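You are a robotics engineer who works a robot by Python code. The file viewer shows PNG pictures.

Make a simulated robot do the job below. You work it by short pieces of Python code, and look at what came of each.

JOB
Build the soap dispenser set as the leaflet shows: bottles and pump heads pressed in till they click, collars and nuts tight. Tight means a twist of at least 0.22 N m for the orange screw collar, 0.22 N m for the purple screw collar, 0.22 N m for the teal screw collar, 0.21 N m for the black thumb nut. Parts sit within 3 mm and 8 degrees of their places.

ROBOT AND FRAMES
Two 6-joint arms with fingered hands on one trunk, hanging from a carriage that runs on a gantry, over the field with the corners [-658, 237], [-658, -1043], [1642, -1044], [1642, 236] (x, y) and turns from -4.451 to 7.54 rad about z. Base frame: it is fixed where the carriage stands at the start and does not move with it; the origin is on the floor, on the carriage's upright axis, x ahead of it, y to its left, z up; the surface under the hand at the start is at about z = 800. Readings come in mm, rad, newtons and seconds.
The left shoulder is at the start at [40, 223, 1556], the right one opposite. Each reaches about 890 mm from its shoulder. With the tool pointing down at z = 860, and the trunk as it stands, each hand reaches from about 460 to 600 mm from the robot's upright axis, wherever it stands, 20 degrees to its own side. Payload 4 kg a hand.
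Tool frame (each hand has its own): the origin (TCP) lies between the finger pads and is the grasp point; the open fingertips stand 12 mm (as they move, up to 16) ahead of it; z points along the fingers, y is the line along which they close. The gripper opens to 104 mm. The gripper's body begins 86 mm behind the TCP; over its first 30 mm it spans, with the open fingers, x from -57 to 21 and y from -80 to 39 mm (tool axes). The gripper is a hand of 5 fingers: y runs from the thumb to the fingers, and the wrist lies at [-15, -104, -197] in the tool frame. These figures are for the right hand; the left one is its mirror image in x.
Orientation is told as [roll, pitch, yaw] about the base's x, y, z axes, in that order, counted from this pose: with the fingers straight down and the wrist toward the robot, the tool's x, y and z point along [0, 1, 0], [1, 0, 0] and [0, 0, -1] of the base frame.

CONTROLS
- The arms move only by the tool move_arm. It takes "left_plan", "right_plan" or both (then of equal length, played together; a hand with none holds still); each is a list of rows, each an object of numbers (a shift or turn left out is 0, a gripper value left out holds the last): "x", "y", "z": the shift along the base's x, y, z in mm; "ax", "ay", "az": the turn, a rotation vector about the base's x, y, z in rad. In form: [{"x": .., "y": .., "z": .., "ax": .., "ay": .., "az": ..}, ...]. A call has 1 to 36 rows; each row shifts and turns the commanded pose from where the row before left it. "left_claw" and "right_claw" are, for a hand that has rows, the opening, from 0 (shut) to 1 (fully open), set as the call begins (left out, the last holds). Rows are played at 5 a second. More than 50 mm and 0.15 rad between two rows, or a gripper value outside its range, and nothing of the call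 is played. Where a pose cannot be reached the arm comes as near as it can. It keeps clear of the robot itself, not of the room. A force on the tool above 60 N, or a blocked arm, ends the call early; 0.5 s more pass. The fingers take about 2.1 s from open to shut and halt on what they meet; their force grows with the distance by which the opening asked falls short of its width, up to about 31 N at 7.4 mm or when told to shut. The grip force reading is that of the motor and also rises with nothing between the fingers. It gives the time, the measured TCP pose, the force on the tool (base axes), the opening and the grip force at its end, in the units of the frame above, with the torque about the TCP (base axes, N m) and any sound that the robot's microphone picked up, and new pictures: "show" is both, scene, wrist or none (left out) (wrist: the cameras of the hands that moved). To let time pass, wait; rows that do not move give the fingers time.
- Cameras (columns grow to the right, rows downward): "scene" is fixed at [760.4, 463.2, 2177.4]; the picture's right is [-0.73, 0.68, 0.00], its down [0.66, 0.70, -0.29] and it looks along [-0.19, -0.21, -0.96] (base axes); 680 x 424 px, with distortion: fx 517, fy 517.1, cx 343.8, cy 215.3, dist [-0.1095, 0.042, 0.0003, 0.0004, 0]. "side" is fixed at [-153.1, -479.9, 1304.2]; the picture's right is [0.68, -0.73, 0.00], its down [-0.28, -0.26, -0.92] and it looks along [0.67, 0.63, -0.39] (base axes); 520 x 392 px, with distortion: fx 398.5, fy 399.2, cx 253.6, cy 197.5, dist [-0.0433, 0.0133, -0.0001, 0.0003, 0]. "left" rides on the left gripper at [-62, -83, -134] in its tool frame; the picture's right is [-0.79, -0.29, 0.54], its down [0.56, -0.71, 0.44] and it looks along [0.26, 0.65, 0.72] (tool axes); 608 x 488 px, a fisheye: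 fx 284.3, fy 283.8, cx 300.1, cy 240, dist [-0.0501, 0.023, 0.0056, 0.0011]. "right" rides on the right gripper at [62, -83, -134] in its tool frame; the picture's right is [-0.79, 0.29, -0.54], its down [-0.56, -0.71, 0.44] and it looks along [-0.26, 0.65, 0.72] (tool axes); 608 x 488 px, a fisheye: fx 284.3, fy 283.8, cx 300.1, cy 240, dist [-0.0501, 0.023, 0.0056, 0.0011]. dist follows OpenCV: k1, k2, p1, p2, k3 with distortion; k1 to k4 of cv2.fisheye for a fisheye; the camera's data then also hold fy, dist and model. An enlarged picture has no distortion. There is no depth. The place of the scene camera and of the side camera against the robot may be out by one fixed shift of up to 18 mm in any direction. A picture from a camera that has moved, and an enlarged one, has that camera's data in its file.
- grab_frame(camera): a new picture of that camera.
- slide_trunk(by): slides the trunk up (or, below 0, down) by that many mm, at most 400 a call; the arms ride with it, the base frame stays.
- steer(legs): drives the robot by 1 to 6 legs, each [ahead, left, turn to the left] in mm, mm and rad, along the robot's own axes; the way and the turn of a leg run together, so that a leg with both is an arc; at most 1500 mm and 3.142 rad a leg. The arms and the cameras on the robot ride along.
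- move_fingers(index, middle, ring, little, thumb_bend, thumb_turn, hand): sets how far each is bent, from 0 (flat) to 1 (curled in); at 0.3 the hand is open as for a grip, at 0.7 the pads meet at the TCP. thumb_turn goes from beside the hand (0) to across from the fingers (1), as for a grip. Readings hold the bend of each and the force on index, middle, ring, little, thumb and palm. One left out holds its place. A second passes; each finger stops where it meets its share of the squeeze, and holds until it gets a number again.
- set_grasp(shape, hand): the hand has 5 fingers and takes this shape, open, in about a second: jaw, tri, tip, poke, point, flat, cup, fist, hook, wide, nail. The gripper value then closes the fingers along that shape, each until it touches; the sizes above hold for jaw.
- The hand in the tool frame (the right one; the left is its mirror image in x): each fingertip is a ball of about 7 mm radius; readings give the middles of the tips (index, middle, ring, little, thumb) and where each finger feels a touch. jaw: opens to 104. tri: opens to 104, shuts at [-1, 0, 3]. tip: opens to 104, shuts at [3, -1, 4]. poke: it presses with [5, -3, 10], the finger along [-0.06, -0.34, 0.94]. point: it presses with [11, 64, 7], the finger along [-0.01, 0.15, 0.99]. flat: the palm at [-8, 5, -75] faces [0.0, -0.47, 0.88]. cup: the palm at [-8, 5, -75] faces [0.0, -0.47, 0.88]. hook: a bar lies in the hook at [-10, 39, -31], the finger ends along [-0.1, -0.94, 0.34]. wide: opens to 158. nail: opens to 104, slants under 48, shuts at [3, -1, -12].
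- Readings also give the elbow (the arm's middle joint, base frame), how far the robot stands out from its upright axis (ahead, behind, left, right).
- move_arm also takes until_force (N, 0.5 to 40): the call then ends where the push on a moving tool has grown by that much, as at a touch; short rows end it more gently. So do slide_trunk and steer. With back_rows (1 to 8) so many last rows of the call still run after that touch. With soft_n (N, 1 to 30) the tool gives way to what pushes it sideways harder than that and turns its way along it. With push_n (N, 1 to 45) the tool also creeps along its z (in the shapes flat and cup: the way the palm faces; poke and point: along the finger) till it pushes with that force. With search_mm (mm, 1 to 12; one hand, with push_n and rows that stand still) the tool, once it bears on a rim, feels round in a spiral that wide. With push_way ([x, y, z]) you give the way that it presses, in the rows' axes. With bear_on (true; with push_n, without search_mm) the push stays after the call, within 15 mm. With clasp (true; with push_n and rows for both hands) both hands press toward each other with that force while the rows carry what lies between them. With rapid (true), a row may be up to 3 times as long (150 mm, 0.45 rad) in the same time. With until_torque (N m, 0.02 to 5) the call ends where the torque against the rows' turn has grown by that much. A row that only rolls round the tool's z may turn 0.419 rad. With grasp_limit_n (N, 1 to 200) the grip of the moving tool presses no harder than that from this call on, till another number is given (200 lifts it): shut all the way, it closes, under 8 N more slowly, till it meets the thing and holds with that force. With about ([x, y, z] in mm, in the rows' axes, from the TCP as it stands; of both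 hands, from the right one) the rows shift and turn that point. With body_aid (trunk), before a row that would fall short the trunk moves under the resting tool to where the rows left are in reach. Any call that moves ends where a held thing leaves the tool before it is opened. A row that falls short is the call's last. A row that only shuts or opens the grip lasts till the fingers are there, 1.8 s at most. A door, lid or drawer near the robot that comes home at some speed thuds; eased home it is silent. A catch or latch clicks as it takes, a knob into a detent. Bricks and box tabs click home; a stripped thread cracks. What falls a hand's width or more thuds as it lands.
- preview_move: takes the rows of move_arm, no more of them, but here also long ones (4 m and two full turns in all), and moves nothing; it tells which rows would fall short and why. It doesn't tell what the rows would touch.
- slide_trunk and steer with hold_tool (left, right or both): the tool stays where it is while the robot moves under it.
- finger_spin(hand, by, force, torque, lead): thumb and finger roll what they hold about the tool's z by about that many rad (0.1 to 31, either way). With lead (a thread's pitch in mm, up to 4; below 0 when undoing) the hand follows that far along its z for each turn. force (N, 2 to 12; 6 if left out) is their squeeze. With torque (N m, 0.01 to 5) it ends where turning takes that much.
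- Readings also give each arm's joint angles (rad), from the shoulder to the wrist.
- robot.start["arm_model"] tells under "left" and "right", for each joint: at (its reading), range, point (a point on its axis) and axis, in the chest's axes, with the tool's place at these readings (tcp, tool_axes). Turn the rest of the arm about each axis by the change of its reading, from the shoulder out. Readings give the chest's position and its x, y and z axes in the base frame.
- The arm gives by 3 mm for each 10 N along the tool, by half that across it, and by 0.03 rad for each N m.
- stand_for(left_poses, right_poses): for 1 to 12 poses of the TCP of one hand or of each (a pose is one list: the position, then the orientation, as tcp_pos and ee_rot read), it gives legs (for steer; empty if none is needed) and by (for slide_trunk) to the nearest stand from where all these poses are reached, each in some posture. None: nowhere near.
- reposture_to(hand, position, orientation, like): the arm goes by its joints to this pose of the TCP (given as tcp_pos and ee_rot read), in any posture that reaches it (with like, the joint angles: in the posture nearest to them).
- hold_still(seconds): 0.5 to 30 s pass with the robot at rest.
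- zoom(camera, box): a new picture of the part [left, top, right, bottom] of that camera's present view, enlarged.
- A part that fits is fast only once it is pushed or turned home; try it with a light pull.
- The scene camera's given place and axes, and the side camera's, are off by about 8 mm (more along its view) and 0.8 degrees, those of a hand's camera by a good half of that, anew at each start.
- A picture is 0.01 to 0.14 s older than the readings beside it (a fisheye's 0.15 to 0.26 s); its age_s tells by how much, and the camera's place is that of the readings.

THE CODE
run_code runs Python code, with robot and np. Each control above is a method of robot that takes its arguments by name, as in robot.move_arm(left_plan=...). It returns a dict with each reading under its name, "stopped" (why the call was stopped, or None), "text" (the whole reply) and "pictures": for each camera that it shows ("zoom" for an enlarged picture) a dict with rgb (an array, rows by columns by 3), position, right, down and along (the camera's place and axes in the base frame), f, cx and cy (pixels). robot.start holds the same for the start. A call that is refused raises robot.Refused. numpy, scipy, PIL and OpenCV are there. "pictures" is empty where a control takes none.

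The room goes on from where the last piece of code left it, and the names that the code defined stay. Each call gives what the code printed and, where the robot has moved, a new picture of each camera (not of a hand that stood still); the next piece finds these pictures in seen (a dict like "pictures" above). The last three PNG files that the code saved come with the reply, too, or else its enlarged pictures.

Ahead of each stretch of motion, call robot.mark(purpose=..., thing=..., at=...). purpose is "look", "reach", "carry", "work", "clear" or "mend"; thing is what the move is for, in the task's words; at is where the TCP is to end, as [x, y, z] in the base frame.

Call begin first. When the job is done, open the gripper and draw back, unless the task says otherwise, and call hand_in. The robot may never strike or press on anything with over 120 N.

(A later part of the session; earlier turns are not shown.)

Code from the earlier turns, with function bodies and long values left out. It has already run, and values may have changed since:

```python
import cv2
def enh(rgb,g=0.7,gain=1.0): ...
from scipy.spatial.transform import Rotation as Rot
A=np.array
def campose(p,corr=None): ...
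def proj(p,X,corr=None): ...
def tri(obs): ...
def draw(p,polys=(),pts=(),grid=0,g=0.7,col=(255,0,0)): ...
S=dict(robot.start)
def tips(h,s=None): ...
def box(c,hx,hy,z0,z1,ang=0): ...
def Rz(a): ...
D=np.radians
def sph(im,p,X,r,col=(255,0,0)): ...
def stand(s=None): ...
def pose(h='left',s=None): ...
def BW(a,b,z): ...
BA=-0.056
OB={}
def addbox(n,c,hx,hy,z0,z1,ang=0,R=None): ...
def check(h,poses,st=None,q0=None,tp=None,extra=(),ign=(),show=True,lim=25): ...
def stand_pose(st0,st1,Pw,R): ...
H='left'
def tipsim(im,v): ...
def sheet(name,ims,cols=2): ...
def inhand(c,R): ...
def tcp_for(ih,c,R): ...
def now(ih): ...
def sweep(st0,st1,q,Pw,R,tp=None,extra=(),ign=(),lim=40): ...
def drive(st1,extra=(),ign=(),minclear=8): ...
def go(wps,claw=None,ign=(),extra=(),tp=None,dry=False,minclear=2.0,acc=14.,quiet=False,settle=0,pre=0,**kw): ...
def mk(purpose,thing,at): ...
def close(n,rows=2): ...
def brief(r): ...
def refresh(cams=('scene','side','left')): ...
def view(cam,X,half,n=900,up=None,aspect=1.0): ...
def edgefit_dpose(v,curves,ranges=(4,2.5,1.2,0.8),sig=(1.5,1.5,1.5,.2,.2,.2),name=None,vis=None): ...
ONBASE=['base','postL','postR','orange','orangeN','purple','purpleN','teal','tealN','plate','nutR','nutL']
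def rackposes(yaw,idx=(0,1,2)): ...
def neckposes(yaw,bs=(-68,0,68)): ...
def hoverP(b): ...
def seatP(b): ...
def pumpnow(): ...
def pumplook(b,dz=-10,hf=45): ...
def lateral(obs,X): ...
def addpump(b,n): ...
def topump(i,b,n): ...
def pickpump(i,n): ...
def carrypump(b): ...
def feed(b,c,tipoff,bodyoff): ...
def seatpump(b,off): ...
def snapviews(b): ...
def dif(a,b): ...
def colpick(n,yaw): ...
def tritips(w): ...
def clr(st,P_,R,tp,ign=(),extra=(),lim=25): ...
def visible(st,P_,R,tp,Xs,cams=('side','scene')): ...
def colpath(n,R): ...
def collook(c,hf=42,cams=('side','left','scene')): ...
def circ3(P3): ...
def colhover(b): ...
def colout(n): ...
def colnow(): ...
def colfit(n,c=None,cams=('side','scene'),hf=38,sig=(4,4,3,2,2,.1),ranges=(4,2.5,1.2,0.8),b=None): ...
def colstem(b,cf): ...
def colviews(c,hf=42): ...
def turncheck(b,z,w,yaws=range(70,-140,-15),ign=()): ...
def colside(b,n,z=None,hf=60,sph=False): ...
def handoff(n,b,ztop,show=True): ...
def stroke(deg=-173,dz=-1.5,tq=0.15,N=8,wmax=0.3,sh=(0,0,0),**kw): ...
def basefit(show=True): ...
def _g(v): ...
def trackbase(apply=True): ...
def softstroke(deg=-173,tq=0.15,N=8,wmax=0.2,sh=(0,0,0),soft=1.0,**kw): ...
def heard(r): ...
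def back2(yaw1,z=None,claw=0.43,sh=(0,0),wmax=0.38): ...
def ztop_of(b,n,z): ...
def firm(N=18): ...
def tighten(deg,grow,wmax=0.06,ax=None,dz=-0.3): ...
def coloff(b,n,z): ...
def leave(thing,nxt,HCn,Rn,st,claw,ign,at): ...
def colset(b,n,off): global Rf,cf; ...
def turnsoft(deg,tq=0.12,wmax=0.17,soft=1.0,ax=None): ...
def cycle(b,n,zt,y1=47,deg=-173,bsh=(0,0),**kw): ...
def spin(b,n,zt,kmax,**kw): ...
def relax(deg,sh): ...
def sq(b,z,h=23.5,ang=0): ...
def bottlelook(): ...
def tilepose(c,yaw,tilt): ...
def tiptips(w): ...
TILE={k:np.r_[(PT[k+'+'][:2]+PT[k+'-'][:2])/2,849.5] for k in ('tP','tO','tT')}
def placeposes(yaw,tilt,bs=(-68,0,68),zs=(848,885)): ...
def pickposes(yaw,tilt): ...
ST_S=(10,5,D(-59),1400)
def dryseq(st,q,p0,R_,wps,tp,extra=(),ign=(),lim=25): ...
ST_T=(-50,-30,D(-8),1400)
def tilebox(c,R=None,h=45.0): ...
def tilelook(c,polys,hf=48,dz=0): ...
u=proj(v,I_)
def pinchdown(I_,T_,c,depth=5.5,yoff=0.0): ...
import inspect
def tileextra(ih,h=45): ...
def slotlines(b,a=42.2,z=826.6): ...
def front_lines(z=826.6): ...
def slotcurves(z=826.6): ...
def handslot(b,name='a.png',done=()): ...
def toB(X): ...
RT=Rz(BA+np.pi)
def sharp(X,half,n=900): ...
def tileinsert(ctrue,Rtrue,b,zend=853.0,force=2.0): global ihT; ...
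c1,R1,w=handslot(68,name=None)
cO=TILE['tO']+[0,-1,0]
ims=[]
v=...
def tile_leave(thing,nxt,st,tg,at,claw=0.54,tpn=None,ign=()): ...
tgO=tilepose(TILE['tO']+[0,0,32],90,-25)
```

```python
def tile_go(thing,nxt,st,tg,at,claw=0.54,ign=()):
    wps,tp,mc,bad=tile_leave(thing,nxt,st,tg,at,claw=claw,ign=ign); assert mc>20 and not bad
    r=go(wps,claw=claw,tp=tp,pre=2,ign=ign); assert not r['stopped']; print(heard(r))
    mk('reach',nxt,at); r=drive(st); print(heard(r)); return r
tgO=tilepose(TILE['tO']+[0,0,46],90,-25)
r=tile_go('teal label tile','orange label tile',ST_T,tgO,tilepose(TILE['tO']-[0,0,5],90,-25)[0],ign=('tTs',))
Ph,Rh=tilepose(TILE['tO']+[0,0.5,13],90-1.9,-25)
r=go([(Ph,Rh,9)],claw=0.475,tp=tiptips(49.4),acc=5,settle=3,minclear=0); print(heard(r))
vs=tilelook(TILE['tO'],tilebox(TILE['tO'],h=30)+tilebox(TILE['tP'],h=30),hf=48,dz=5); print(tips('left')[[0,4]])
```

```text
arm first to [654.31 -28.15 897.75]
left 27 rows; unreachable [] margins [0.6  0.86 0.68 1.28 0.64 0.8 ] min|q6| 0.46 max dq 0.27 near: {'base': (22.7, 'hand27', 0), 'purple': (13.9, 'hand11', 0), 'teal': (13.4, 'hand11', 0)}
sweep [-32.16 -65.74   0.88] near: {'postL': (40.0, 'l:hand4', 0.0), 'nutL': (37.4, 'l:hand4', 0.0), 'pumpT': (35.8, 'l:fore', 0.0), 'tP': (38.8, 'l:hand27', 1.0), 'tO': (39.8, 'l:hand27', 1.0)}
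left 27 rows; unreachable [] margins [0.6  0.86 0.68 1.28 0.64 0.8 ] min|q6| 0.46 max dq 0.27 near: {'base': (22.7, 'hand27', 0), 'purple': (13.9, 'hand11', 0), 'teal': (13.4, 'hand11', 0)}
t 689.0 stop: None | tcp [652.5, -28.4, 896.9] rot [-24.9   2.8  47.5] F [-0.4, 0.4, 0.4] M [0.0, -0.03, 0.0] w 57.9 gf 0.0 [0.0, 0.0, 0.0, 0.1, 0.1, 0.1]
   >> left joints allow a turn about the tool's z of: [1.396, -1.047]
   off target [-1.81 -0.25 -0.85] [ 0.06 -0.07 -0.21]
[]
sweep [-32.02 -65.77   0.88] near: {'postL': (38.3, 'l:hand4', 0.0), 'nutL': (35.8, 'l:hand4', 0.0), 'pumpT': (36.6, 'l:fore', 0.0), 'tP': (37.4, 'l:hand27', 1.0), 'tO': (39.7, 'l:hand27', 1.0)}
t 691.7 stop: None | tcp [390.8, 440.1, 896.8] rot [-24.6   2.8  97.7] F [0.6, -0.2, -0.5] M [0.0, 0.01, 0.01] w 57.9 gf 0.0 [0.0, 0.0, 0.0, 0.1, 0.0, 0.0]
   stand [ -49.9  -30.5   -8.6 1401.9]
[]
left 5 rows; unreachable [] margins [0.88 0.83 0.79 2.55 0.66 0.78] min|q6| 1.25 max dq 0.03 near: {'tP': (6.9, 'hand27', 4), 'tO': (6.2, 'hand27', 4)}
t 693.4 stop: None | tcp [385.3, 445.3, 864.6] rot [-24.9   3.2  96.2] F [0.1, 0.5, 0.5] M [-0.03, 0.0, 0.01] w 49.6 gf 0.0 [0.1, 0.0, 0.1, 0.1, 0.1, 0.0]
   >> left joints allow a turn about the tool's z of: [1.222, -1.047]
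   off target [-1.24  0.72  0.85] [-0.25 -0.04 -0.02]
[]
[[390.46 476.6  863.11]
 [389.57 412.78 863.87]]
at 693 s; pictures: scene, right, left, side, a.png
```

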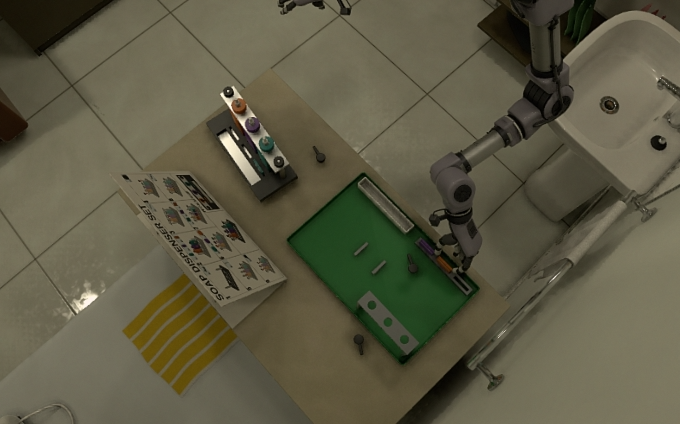

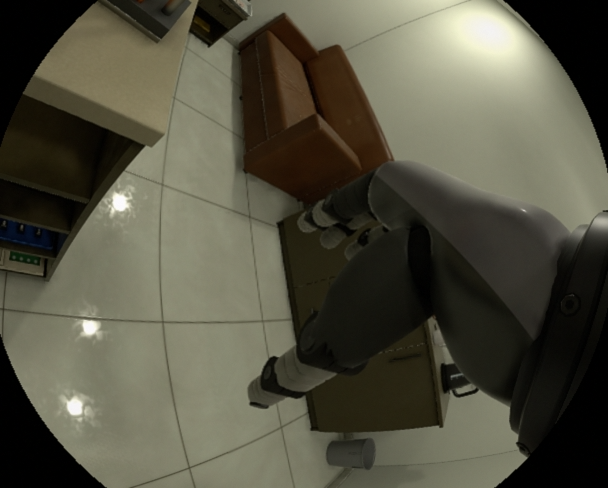

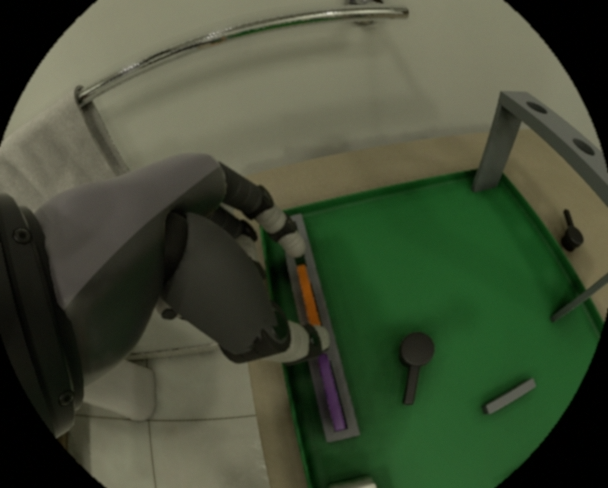

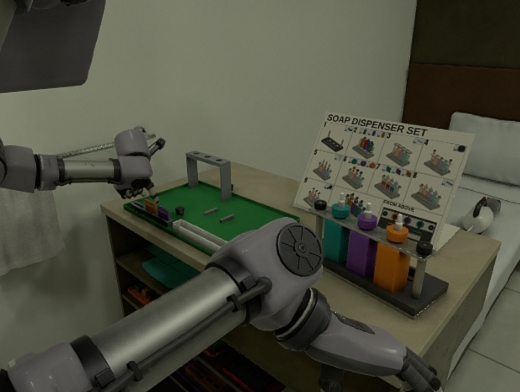

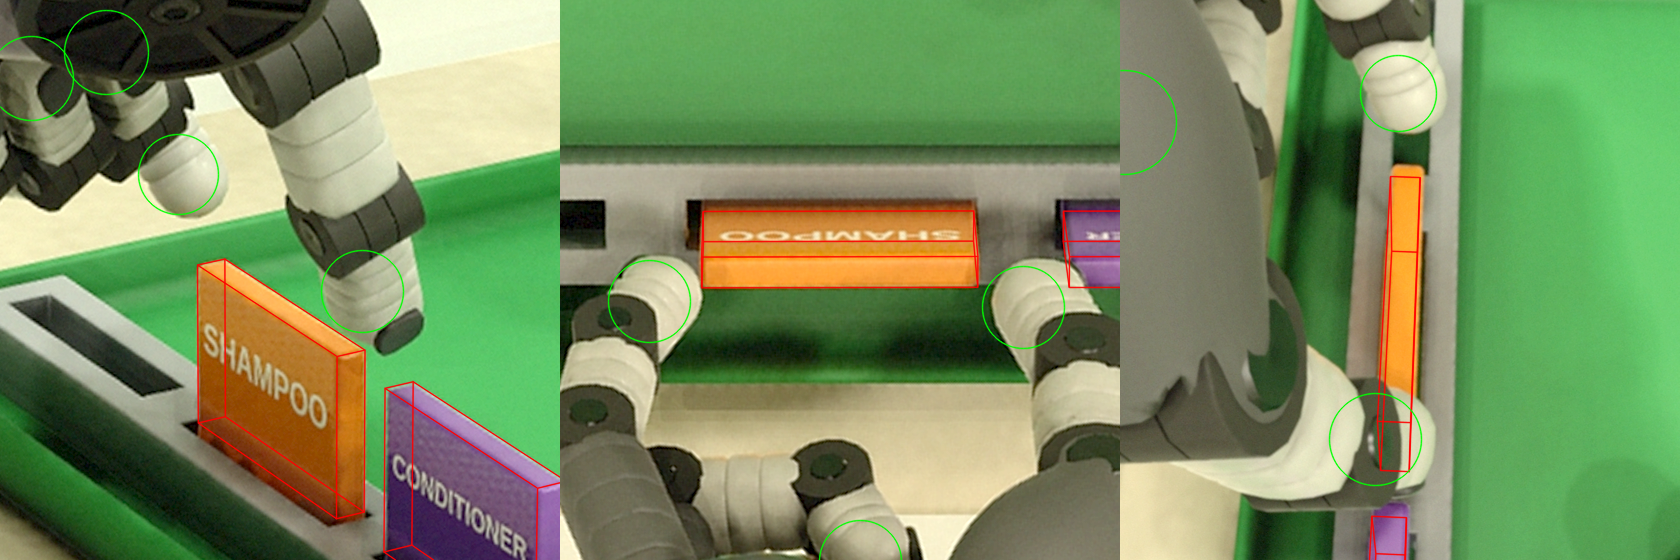

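```python
def balls(vs,Is,Ic,Ts,Tc,name='b.png'):
    I_,e1=tri([(vs['side'],Is),(vs['scene'],Ic)]); T_,e2=tri([(vs['side'],Ts),(vs['scene'],Tc)])
    print(I_,e1,T_,e2,'dist',np.linalg.norm(I_-T_)); ims=[]
    for cam in ('side','scene'):
        im=enh(vs[cam]['rgb'],0.7).copy()
        for X_ in (I_,T_): sph(im,vs[cam],X_,7,(255,0,0))
        ims.append(cv2.resize(im,None,fx=1.5,fy=1.5))
    sheet(name,ims,2); return I_,T_
I_,T_=balls(vs,(188,178),(101,296),(382,311),(472,299))
```

```text
[391.35 474.62 862.96] [0.07, 0.07] [391.05 410.71 861.02] [1.01, 1.01] dist 63.941446949922245
at 693 s; pictures: b.png
```

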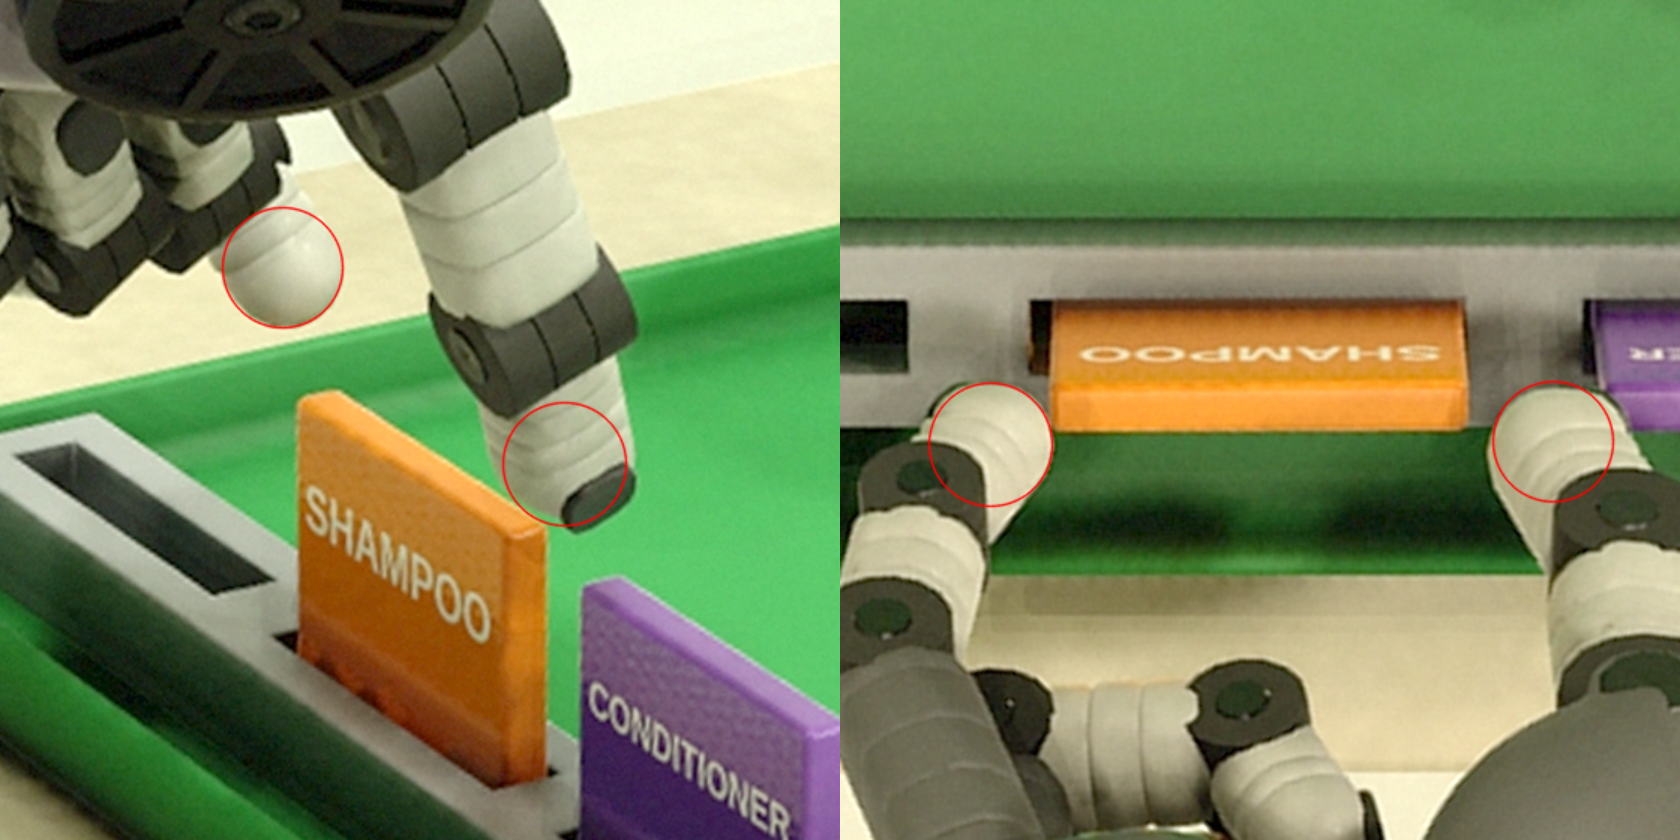

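```python
I_,T_=balls(vs,(188,178),(101,296),(374,303),(472,299),name='b.png')
r=pinchdown(I_,T_,TILE['tO'],depth=5.3,yoff=0.8); print(heard(r))
if not r['stopped']:
    r=close(8); brief(r)
vs=tilelook(TILE['tO'],tilebox(TILE['tO'],h=30)+tilebox(TILE['tP'],h=30),hf=48,dz=-5); print(S['left_fingertips'])
```

```text
[391.35 474.62 862.96] [0.07, 0.07] [390.69 411.21 862.17] [0.2, 0.2] dist 63.422605291433364
   turn 0.5951124106645698 shift [0.88 1.99 0.  ]
left 5 rows; unreachable [] margins [0.88 0.81 0.89 2.53 0.76 0.77] min|q6| 1.20 max dq 0.02 near: {'tP': (1.7, 'hand27', 3), 'tO': (-2.9, 'hand27', 3), 'holder': (18.3, 'hand27', 4)}
t 694.9 stop: None | tcp [386.6, 445.4, 846.5] rot [-24.9   3.2  96.6] F [-0.3, 0.5, 0.3] M [0.01, 0.0, -0.02] w 48.9 gf 0.1 [0.0, 0.0, 0.0, 0.0, 0.5, 0.1]
   >> left joints allow a turn about the tool's z of: [1.222, -1.047]
   off target [ 0.45 -1.83  0.26] [-0.06 -0.01 -0.19]
t 694.9 yaw 96.6 z 846.5 toolF [ 0.08  0.51 -0.4 ] Mz -0.02 w 48.9 [0.0, 0.0, 0.0, 0.0, 0.5, 0.1] |  []
[]
t 696.4 yaw 96.6 z 846.5 toolF [-0.85 -0.01 -0.16] Mz -0.01 w 42.5 [7.4, 0.0, 0.0, 0.0, 7.5, 0.1] |  []
[[-8.5, 27.7, 3.8], [9.6, -3.5, -52.6], [26.0, -6.3, -60.5], [42.1, -10.1, -66.6], [0.9, -29.8, 3.1]]
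at 696 s; pictures: scene, left, side, b.png, a.png
```

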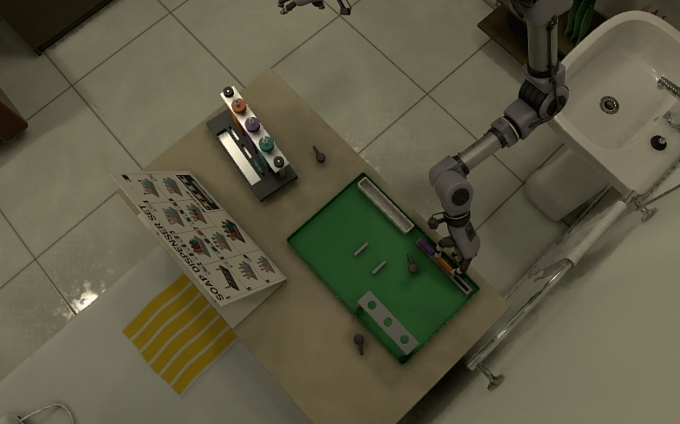

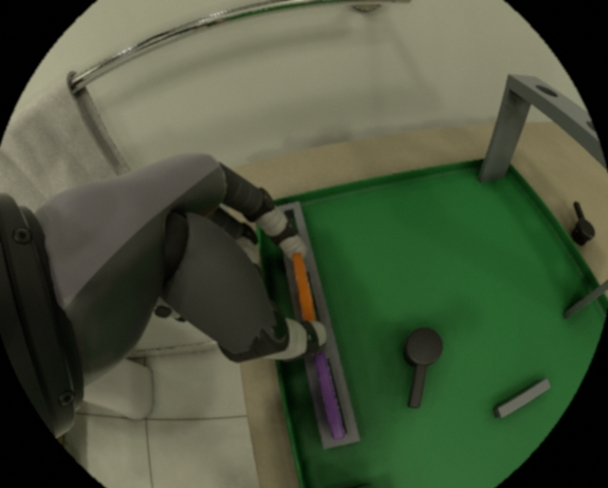

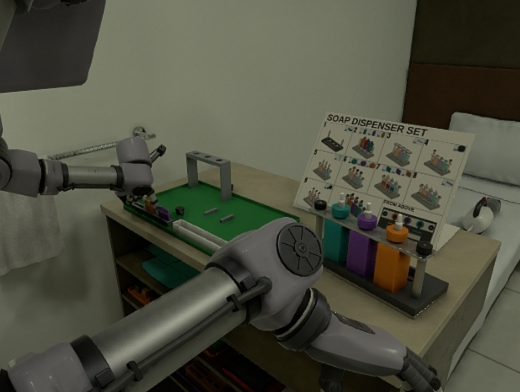

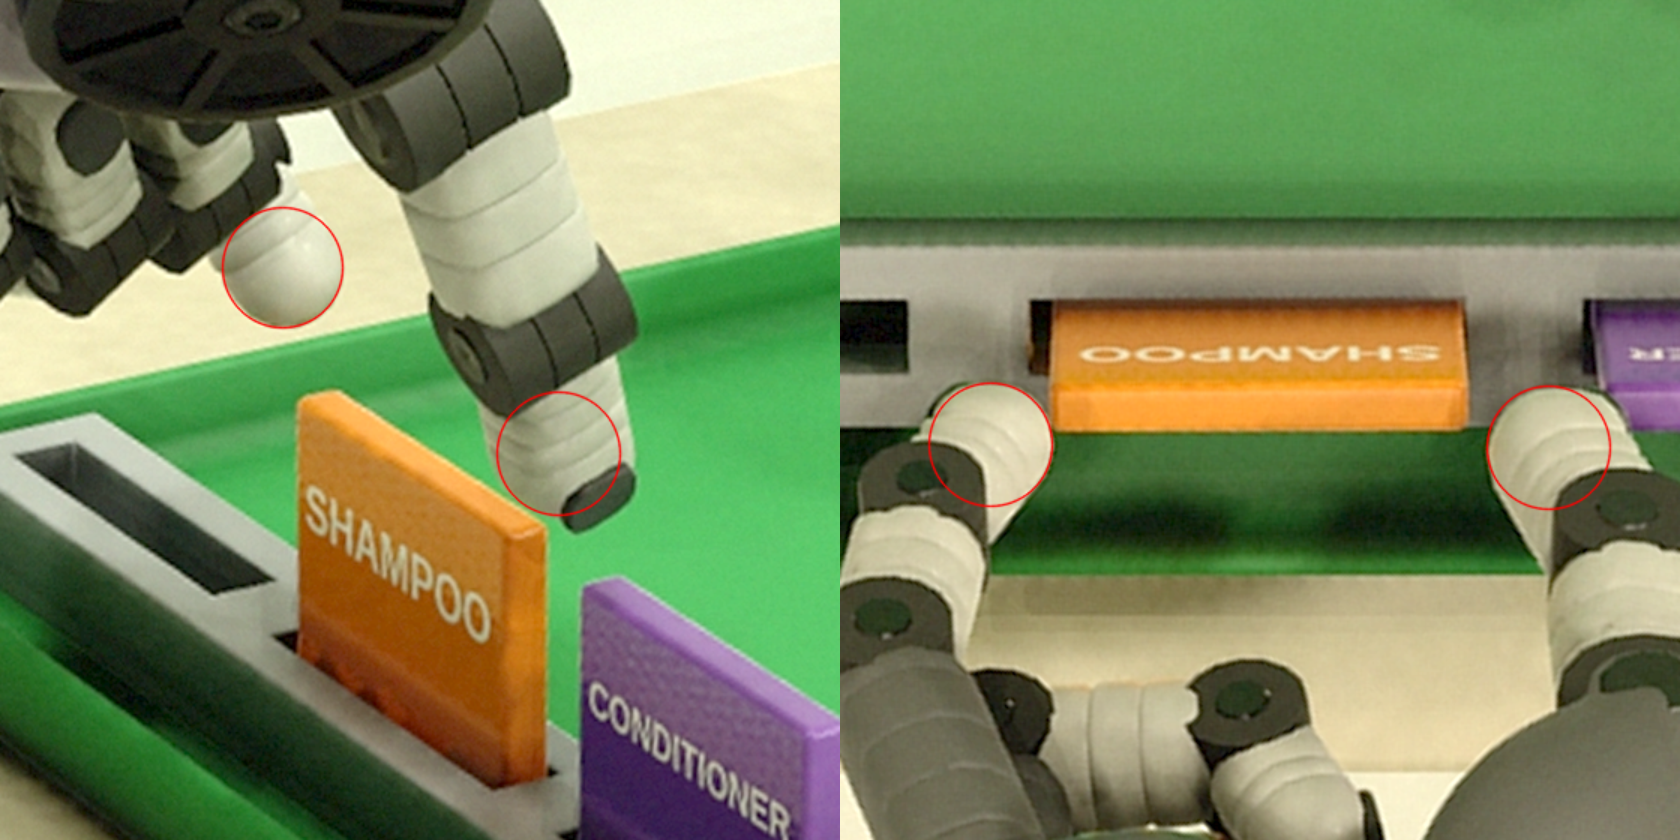

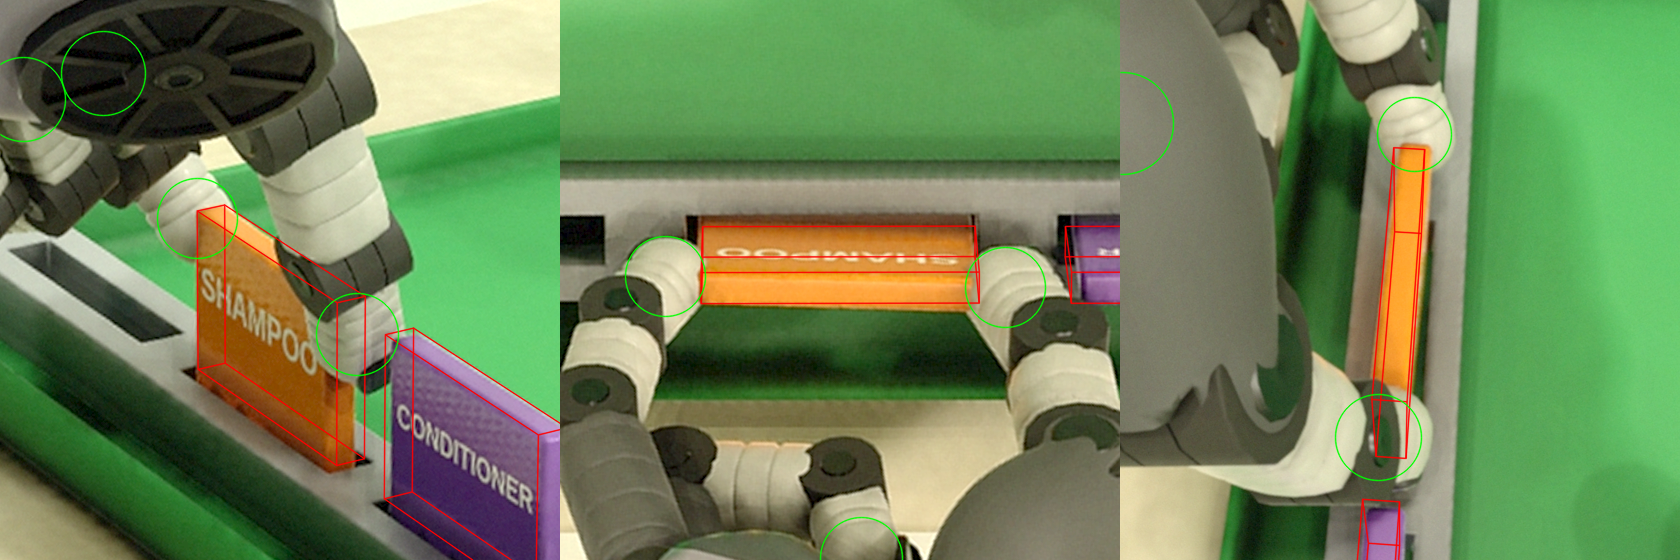

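```python
p0,R_=pose(); Rt0=Rz(D(-1.8)); tpn=A(S['left_fingertips'])
ih0=inhand(A([391.2,444.4,849.5]),Rt0); IH=(A([-6.6,-0.6,-1.2]),ih0[1]); print(ih0, (tpn[0]+tpn[4])/2+ih0[1][:,2]*5.3)
OB.pop('tO',None); EX=tileextra(IH); tp=tiptips(43)
def stS(db,dh=0): d=Rz(BA)@A([0,db,0.]); return (ST_S[0]+d[0],ST_S[1]+d[1],ST_S[2]+D(dh),1400)
for st in (ST_S,stS(-68),stS(-136),stS(0,-14),stS(-68,-7)):
    print(np.round(st,2))
    for a_,z_ in ((42.2,853.8),(42.2,877),(64,910)):
        print('    ',clr(st,*tcp_for(IH,BW(a_,-68,z_),RT),tp,extra=EX,lim=30))
```

```text
(array([-5.26, -1.69, -0.78]), array([[-0.89, -0.16, -0.42],
       [-0.15,  0.99, -0.06],
       [ 0.42,  0.01, -0.91]])) [-6.02 -1.35 -1.36]
[  10.      5.     -1.03 1400.  ]
     (0.47, {'table': (8, 'held'), 'base': (-14, 'held'), 'orange': (11, 'hand27'), 'orangeN': (25, 'hand27'), 'purple': (16, 'hand27'), 'pumpP': (27, 'hand0')})
     (0.52, {'base': (6, 'held'), 'orange': (11, 'hand27'), 'orangeN': (25, 'hand27'), 'purple': (16, 'hand27'), 'plate': (29, 'hand29')})
     (0.52, {})
[   1.14  -62.42   -1.03 1400.  ]
     (0.49, {'table': (8, 'held'), 'base': (-14, 'held'), 'orange': (11, 'hand27'), 'orangeN': (25, 'hand27'), 'purple': (16, 'hand27'), 'pumpP': (27, 'hand0')})
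     (0.53, {'base': (6, 'held'), 'orange': (11, 'hand27'), 'orangeN': (25, 'hand27'), 'purple': (16, 'hand27'), 'plate': (29, 'hand29')})
     (0.51, {})
[  -7.72 -129.84   -1.03 1400.  ]
     (0.47, {'table': (8, 'held'), 'base': (-14, 'held'), 'orange': (11, 'hand27'), 'orangeN': (25, 'hand27'), 'purple': (16, 'hand27'), 'pumpP': (27, 'hand0')})
     (0.48, {'base': (6, 'held'), 'orange': (11, 'hand27'), 'orangeN': (25, 'hand27'), 'purple': (16, 'hand27'), 'plate': (29, 'hand29')})
     (0.45, {})
[  10.      5.     -1.27 1400.  ]
     (0.45, {'table': (8, 'held'), 'base': (-14, 'held'), 'orange': (11, 'hand27'), 'orangeN': (25, 'hand27'), 'purple': (16, 'hand27'), 'pumpP': (27, 'hand0')})
     (0.46, {'base': (6, 'held'), 'orange': (11, 'hand27'), 'orangeN': (25, 'hand27'), 'purple': (16, 'hand27'), 'plate': (29, 'hand29')})
     (0.42, {})
[   1.14  -62.42   -1.15 1400.  ]
     (0.47, {'table': (8, 'held'), 'base': (-14, 'held'), 'orange': (11, 'hand27'), 'orangeN': (25, 'hand27'), 'purple': (16, 'hand27'), 'pumpP': (27, 'hand0')})
     (0.48, {'base': (6, 'held'), 'orange': (11, 'hand27'), 'orangeN': (25, 'hand27'), 'purple': (16, 'hand27'), 'plate': (29, 'hand29')})
     (0.44, {})
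at 696 s; pictures: none, as the robot has not moved
```

```python
IH=(A([-6.3,-1.0,-1.3]),ih0[1]); EX=tileextra(IH)
def carryplan(st,tg,ign=('holder','gtray','table'),up=66):
    p0,R_=pose(); pe,Re=stand_pose(st,stand(),*tg); print('   arm first to',pe)
    wps=[(p0+[0,0,22],R_,7,5),(p0+[0,0,up],R_,22,16),(pe,Re,42)]
    ps=go(wps,tp=tp,extra=EX,ign=ign,dry=True); q,bad=check(H,ps,show=False)
    mc=sweep(stand(),st,q,pe,Re,tp=tp,extra=EX,ign=ign); return wps,mc,bad
for st,a_,z_ in ((ST_S,64,912),(stS(-68),64,912),(stS(-136),64,912),(ST_S,75,915)):
    carryplan(st,tcp_for(IH,BW(a_,-68,z_),RT))
```

```text
arm first to [494.61 259.72 910.03]
left 26 rows; unreachable [] margins [0.76 0.82 0.66 1.69 0.61 0.78] min|q6| 0.75 max dq 0.20 near: {'rim1': (23.2, 'held', 0), 'tP': (4.2, 'hand27', 0)}
sweep [31.22 65.   -0.88] near: {'plate': (22.9, 'l:hand27', 0.62), 'nutL': (32.9, 'l:hand27', 0.62), 'tTs': (22.1, 'l:held', 0.71), 'postL': (36.6, 'l:hand27', 0.62), 'teal': (29.4, 'l:hand27', 0.75), 'purple': (33.6, 'l:hand27', 0.96), 'orange': (32.4, 'l:hand27', 1.0)}
   arm first to [448.26 309.49 910.03]
left 26 rows; unreachable [] margins [0.67 0.82 0.66 1.5  0.64 0.78] min|q6| 0.62 max dq 0.23 near: {'rim1': (23.2, 'held', 0), 'tP': (4.2, 'hand27', 0)}
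sweep [62.33  2.02 -0.88] near: {'plate': (15.5, 'l:hand27', 0.67), 'postL': (28.5, 'l:hand27', 0.67), 'nutL': (25.5, 'l:hand27', 0.67), 'teal': (21.9, 'l:hand27', 0.75), 'tTs': (17.3, 'l:held', 0.75), 'tealN': (34.9, 'l:hand27', 0.79), 'colTn': (35.1, 'l:hand27', 0.75), 'purple': (30.8, 'l:hand27', 0.88), 'orange': (32.4, 'l:hand27', 1.0)}
   arm first to [401.92 359.25 910.03]
left 26 rows; unreachable [] margins [0.55 0.82 0.65 1.27 0.64 0.78] min|q6| 0.44 max dq 0.30 near: {'rim1': (23.2, 'held', 0), 'tP': (4.2, 'hand27', 0)}
sweep [ 93.45 -60.96  -0.88] near: {'tP': (19.2, 'l:held', 0.0), 'plate': (10.1, 'l:hand27', 0.71), 'postL': (21.7, 'l:hand27', 0.71), 'nutL': (20.1, 'l:hand27', 0.71), 'teal': (17.0, 'l:hand27', 0.79), 'tealN': (28.7, 'l:hand27', 0.79), 'colTn': (29.9, 'l:hand27', 0.79), 'tTs': (15.6, 'l:held', 0.75), 'purple': (28.9, 'l:hand27', 0.92), 'orange': (32.4, 'l:hand27', 1.0), 'purpleN': (39.4, 'l:hand27', 0.92), 'colPn': (39.8, 'l:hand27', 0.92)}
   arm first to [502.66 267.22 913.03]
left 26 rows; unreachable [] margins [0.76 0.82 0.67 1.68 0.6  0.78] min|q6| 0.75 max dq 0.21 near: {'rim1': (23.2, 'held', 0), 'tP': (4.2, 'hand27', 0)}
sweep [31.22 65.   -0.88] near: {'plate': (32.6, 'l:hand27', 0.62), 'tTs': (32.1, 'l:held', 0.71)}
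at 696 s; pictures: none, as the robot has not moved
```

```python
mk('carry','orange label tile',tcp_for(IH,BW(42.2,-68,853.8),RT)[0])
wps,mc,bad=carryplan(ST_S,tcp_for(IH,BW(69,-68,912),RT)); assert mc>20 and not bad
r=go(wps,tp=tp,extra=EX,ign=('holder','gtray','table'),settle=1); print(heard(r)); brief(r); assert not r['stopped'] and S['left_opening']>35 if 'left_opening' in S else True
c,Rt=now(IH); refresh(); vmid={cam:view(cam,c-[0,0,20],45,700) for cam in ('side','scene')}
sheet('b.png',[tipsim(draw(v,tilebox(c,Rt)),v) for v in vmid.values()],2); CMID=(c,Rt,pose())
r=drive(ST_S,extra=EX,ign=('holder','gtray','table')); print(heard(r))
refresh()
def handslot(b,name='a.png',done=()):
    c,Rt=now(IH); v=view('left',BW(45,b*0.6,830),150,1100)
    vis=[(c+Rt@A([0,y,-z]),4.) for y in np.arange(-22,23,4) for z in np.arange(2,45,4)]
    vis+=[(BW(42.2,bb+y,z),4.5) for bb in done for y in np.arange(-22,23,4) for z in np.arange(828,855,4)]
    dp=edgefit_dpose(v,slotcurves(),sig=(4,4,2,.3,.3,.3),name=name,vis=vis,ranges=(4,2.5,1.2,0.8))
    w=dict(v); w['dpose']=dp
    C0,R0c=campose(v); C1,R1c=campose(w); dR=R1c@R0c.T
    c1=C1+dR@(c-C0); R1=dR@Rt
    print('   reading',toB(c),'camera',toB(c1),np.degrees(Rot.from_matrix(Rz(-BA-np.pi)@R1).as_euler('xyz')))
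    return c1,R1,w
c1,R1,w=handslot(-68,done=(68,))
v=sharp(c1+Rz(BA)@A([0,-8,-12.]),30)
sheet('c.png',[draw(v,[],g=0.5),draw(v,tilebox(c1,R1),g=0.5)],2)
```

```text
arm first to [498.27 263.13 910.03]
left 26 rows; unreachable [] margins [0.76 0.82 0.67 1.69 0.61 0.78] min|q6| 0.75 max dq 0.20 near: {'rim1': (23.2, 'held', 0), 'tP': (4.2, 'hand27', 0)}
sweep [31.22 65.   -0.88] near: {'plate': (27.6, 'l:hand27', 0.62), 'nutL': (37.6, 'l:hand27', 0.62), 'tTs': (25.6, 'l:held', 0.71), 'teal': (34.3, 'l:hand27', 0.75), 'purple': (38.6, 'l:hand27', 0.96), 'orange': (37.3, 'l:hand27', 1.0)}
left 26 rows; unreachable [] margins [0.76 0.82 0.67 1.69 0.61 0.78] min|q6| 0.75 max dq 0.20 near: {'rim1': (23.2, 'held', 0), 'tP': (4.2, 'hand27', 0)}
t 702.1 stop: None | tcp [496.6, 262.9, 909.5] rot [-25.1   2.8 -38.3] F [0.7, -0.7, -0.3] M [-0.01, 0.02, 0.02] w 42.3 gf 8.0 [7.7, 0.0, 0.0, 0.0, 7.7, 0.1]
   >> left joints allow a turn about the tool's z of: [0.524, -2.793]
   off target [-1.67 -0.23 -0.53] [-0.55 -0.15  0.38]
[]
t 702.1 yaw -38.3 z 909.5 toolF [0.   1.   0.28] Mz 0.02 w 42.3 [7.7, 0.0, 0.0, 0.0, 7.7, 0.1] |  []
sweep [31.33 65.2  -0.88] near: {'plate': (26.7, 'l:hand27', 0.62), 'tTs': (24.1, 'l:held', 0.71), 'nutL': (36.7, 'l:hand27', 0.62), 'teal': (32.7, 'l:hand27', 0.75), 'purple': (37.4, 'l:hand27', 0.96), 'orange': (36.6, 'l:hand27', 1.0)}
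t 705.0 stop: None | tcp [584.1, -233.3, 909.3] rot [-25.1   2.8 -89.2] F [0.1, 0.3, -0.3] M [0.0, -0.02, -0.02] w 42.3 gf 8.4 [7.7, 0.0, 0.0, 0.1, 7.7, 0.1]
   stand [  10.7    6.3  -59.3 1399.7]
[]
   camera shift [ -0.17 -14.27  11.57   3.15   0.04   0.07] 272 pts, median |e| 0.13
   reading [ 67.86 -70.6  913.19] camera [ 68.5  -76.82 920.65] [-2.67 -0.73  0.05]
at 705 s; pictures: scene, right, left, side, b.png, a.png, c.png
```

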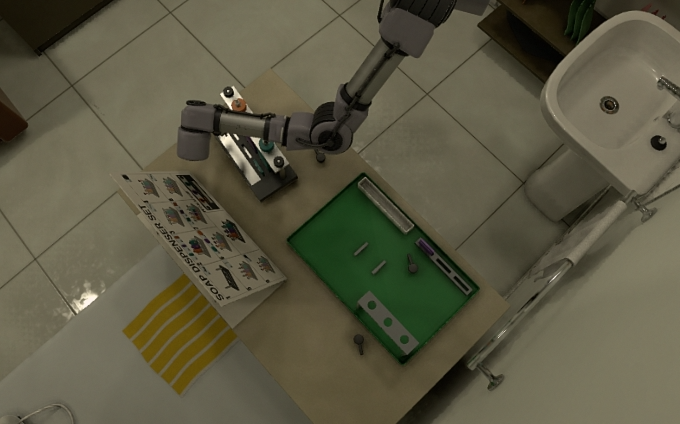

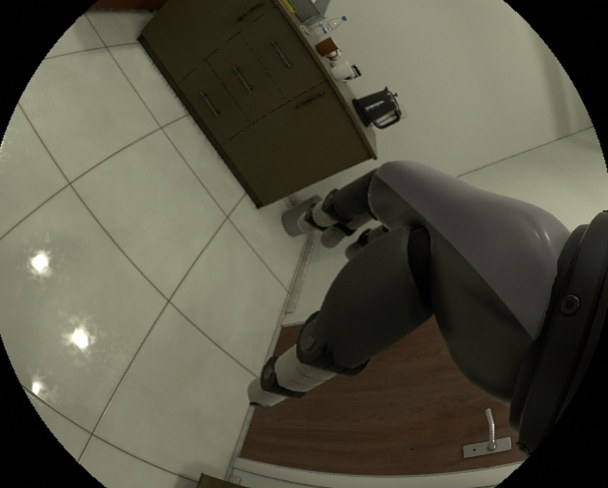

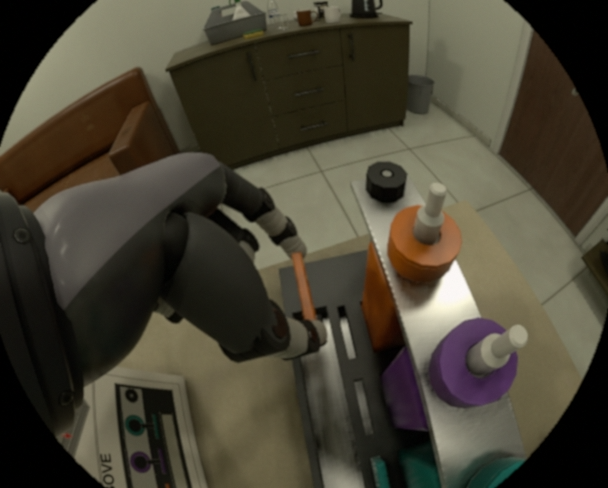

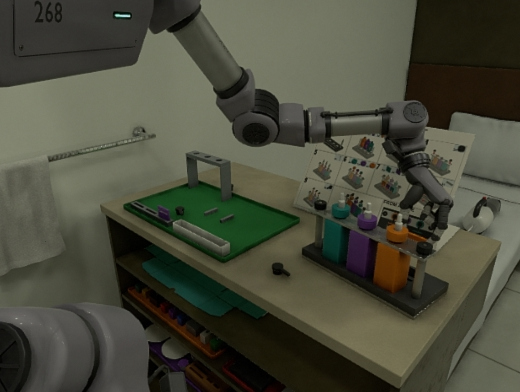

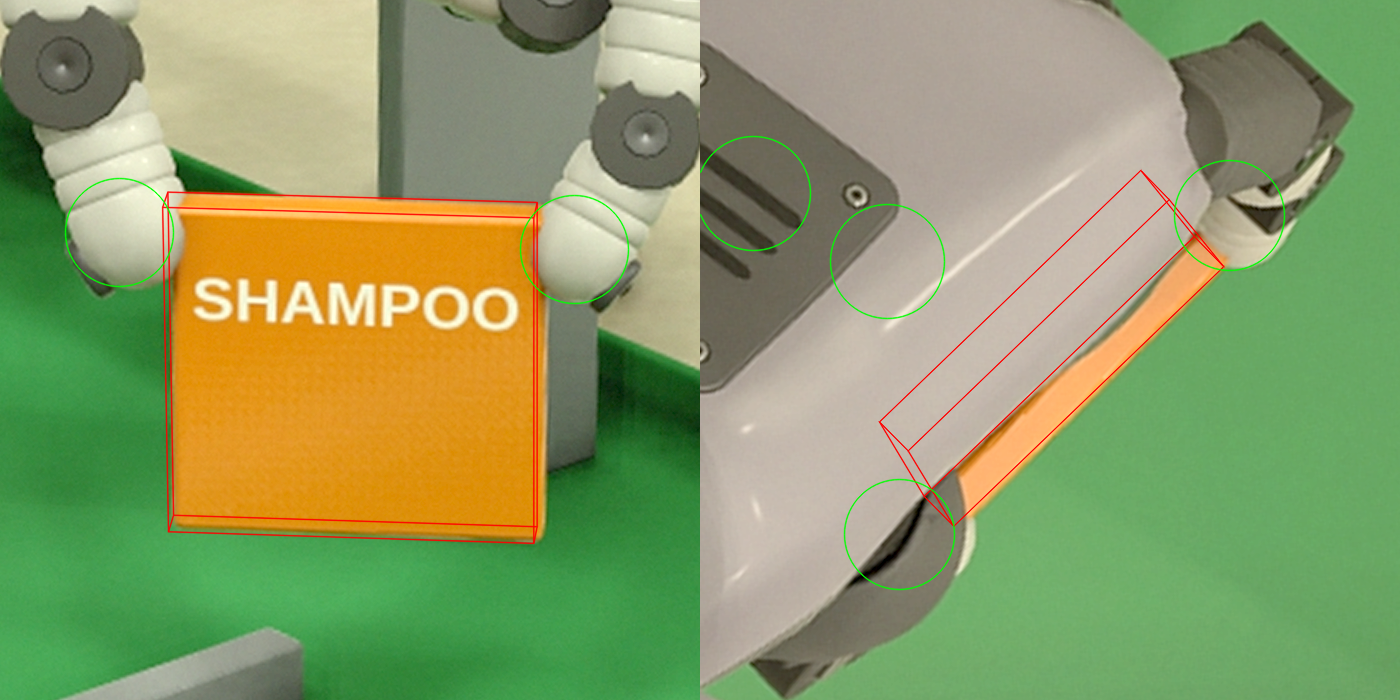

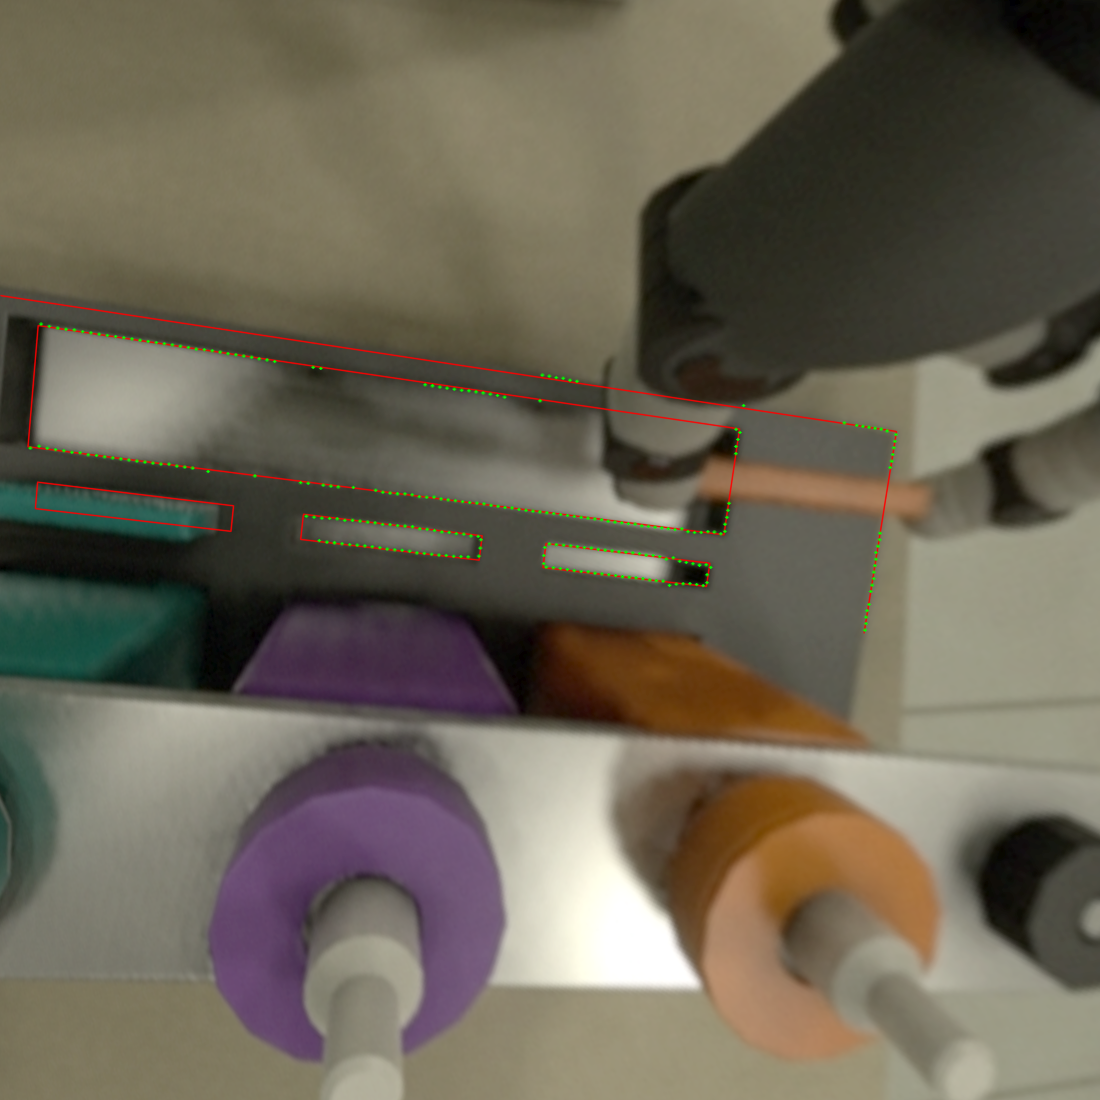

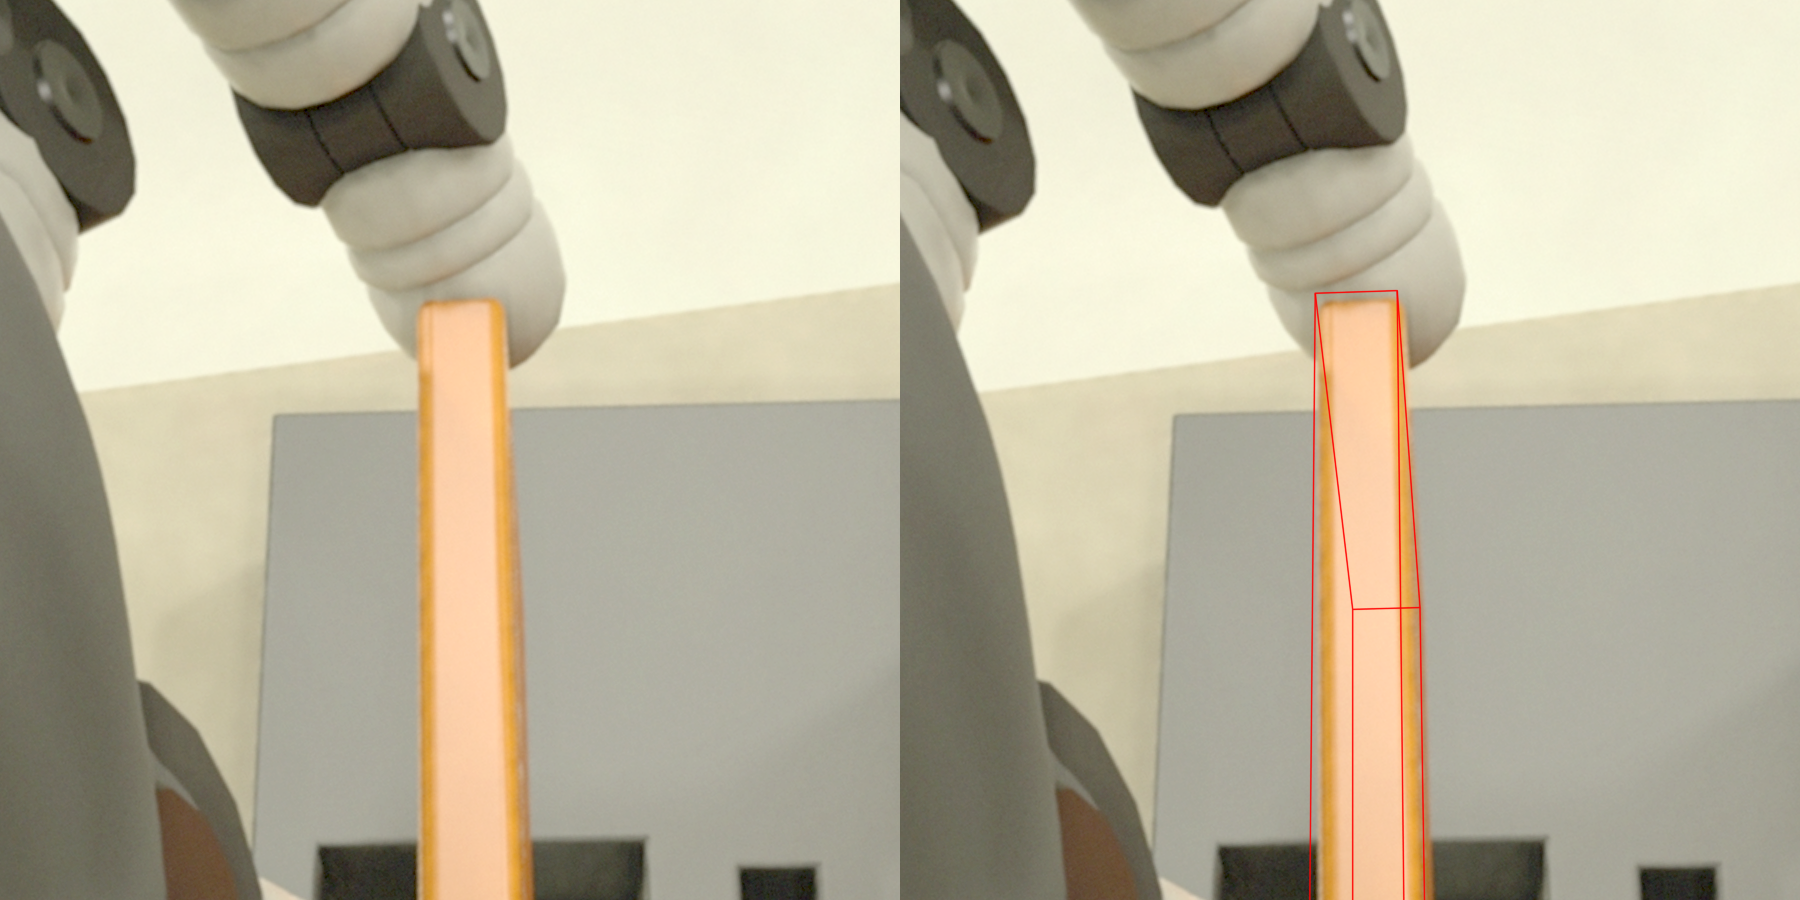

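```python
src=inspect.getsource(edgefit_dpose)
src=src.replace("def f(x): setx(x); return np.r_[np.sum((proj(w,Xk)-u)*nk,1)*v['mmpp']/0.25,x/A(sig)*2]","def f(x):\n            setx(x); e=np.sum((proj(w,Xk)-u)*nk,1)*v['mmpp']/0.25; s_=max(1,rg/1.2); return np.r_[np.sign(e)*s_*np.sqrt(np.log1p((e/s_)**2)),x/A(sig)*3]").replace("x=least_squares(f,x,loss='cauchy',f_scale=max(1,rg/1.2)).x","x=least_squares(f,x).x").replace('def edgefit_dpose','def edgefit2')
exec(src)
def slotcurves(z=826.6,done=()):
    L=[[BW(30,-145,z),BW(92.1,-145,z),BW(92.1,-110,z)],[BW(92.1,110,z),BW(92.1,145,z),BW(30,145,z)],[BW(86,-95.8,z),BW(54.6,-95.8,z),BW(54.6,95.8,z)]]
    for b in(-68,0,68):
        if b not in done: L+=[box(BW(42.2,b,0),3.5,24.75,z,z,BA)[0]]
    return L
def handslot(b,name='a.png',done=()):
    c,Rt=now(IH); v=view('left',BW(45,b-20,830),110,1000)
    vis=[(c+Rt@A([0,y,-z]),4.) for y in np.arange(-22,23,4) for z in np.arange(2,45,4)]
    vis+=[(BW(42.2,bb+y,z),4.5) for bb in done for y in np.arange(-22,23,4) for z in np.arange(828,855,4)]
    dp=edgefit2(v,slotcurves(done=done),sig=(3,3,1.2,.25,.25,.25),name=name,vis=vis,ranges=(4,2.5,1.2,0.8))
    w=dict(v); w['dpose']=dp
    C0,R0c=campose(v); C1,R1c=campose(w); dR=R1c@R0c.T
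    c1=C1+dR@(c-C0); R1=dR@Rt
    print('   reading',toB(c),'camera',toB(c1),np.degrees(Rot.from_matrix(Rz(-BA-np.pi)@R1).as_euler('xyz')))
    return c1,R1,w
c1,R1,w=handslot(-68,done=(68,))
v=view('side',c1-[0,0,10],45,700); sheet('b.png',[draw(v,tilebox(c1,R1))])
```

```text
camera shift [-0.68 -2.19  1.1  -0.13  0.02  0.18] 167 pts, median |e| 0.12
   reading [ 67.86 -70.6  913.19] camera [ 67.71 -73.18 914.48] [ 0.58 -0.29  0.13]
at 705 s; pictures: a.png, b.png
```

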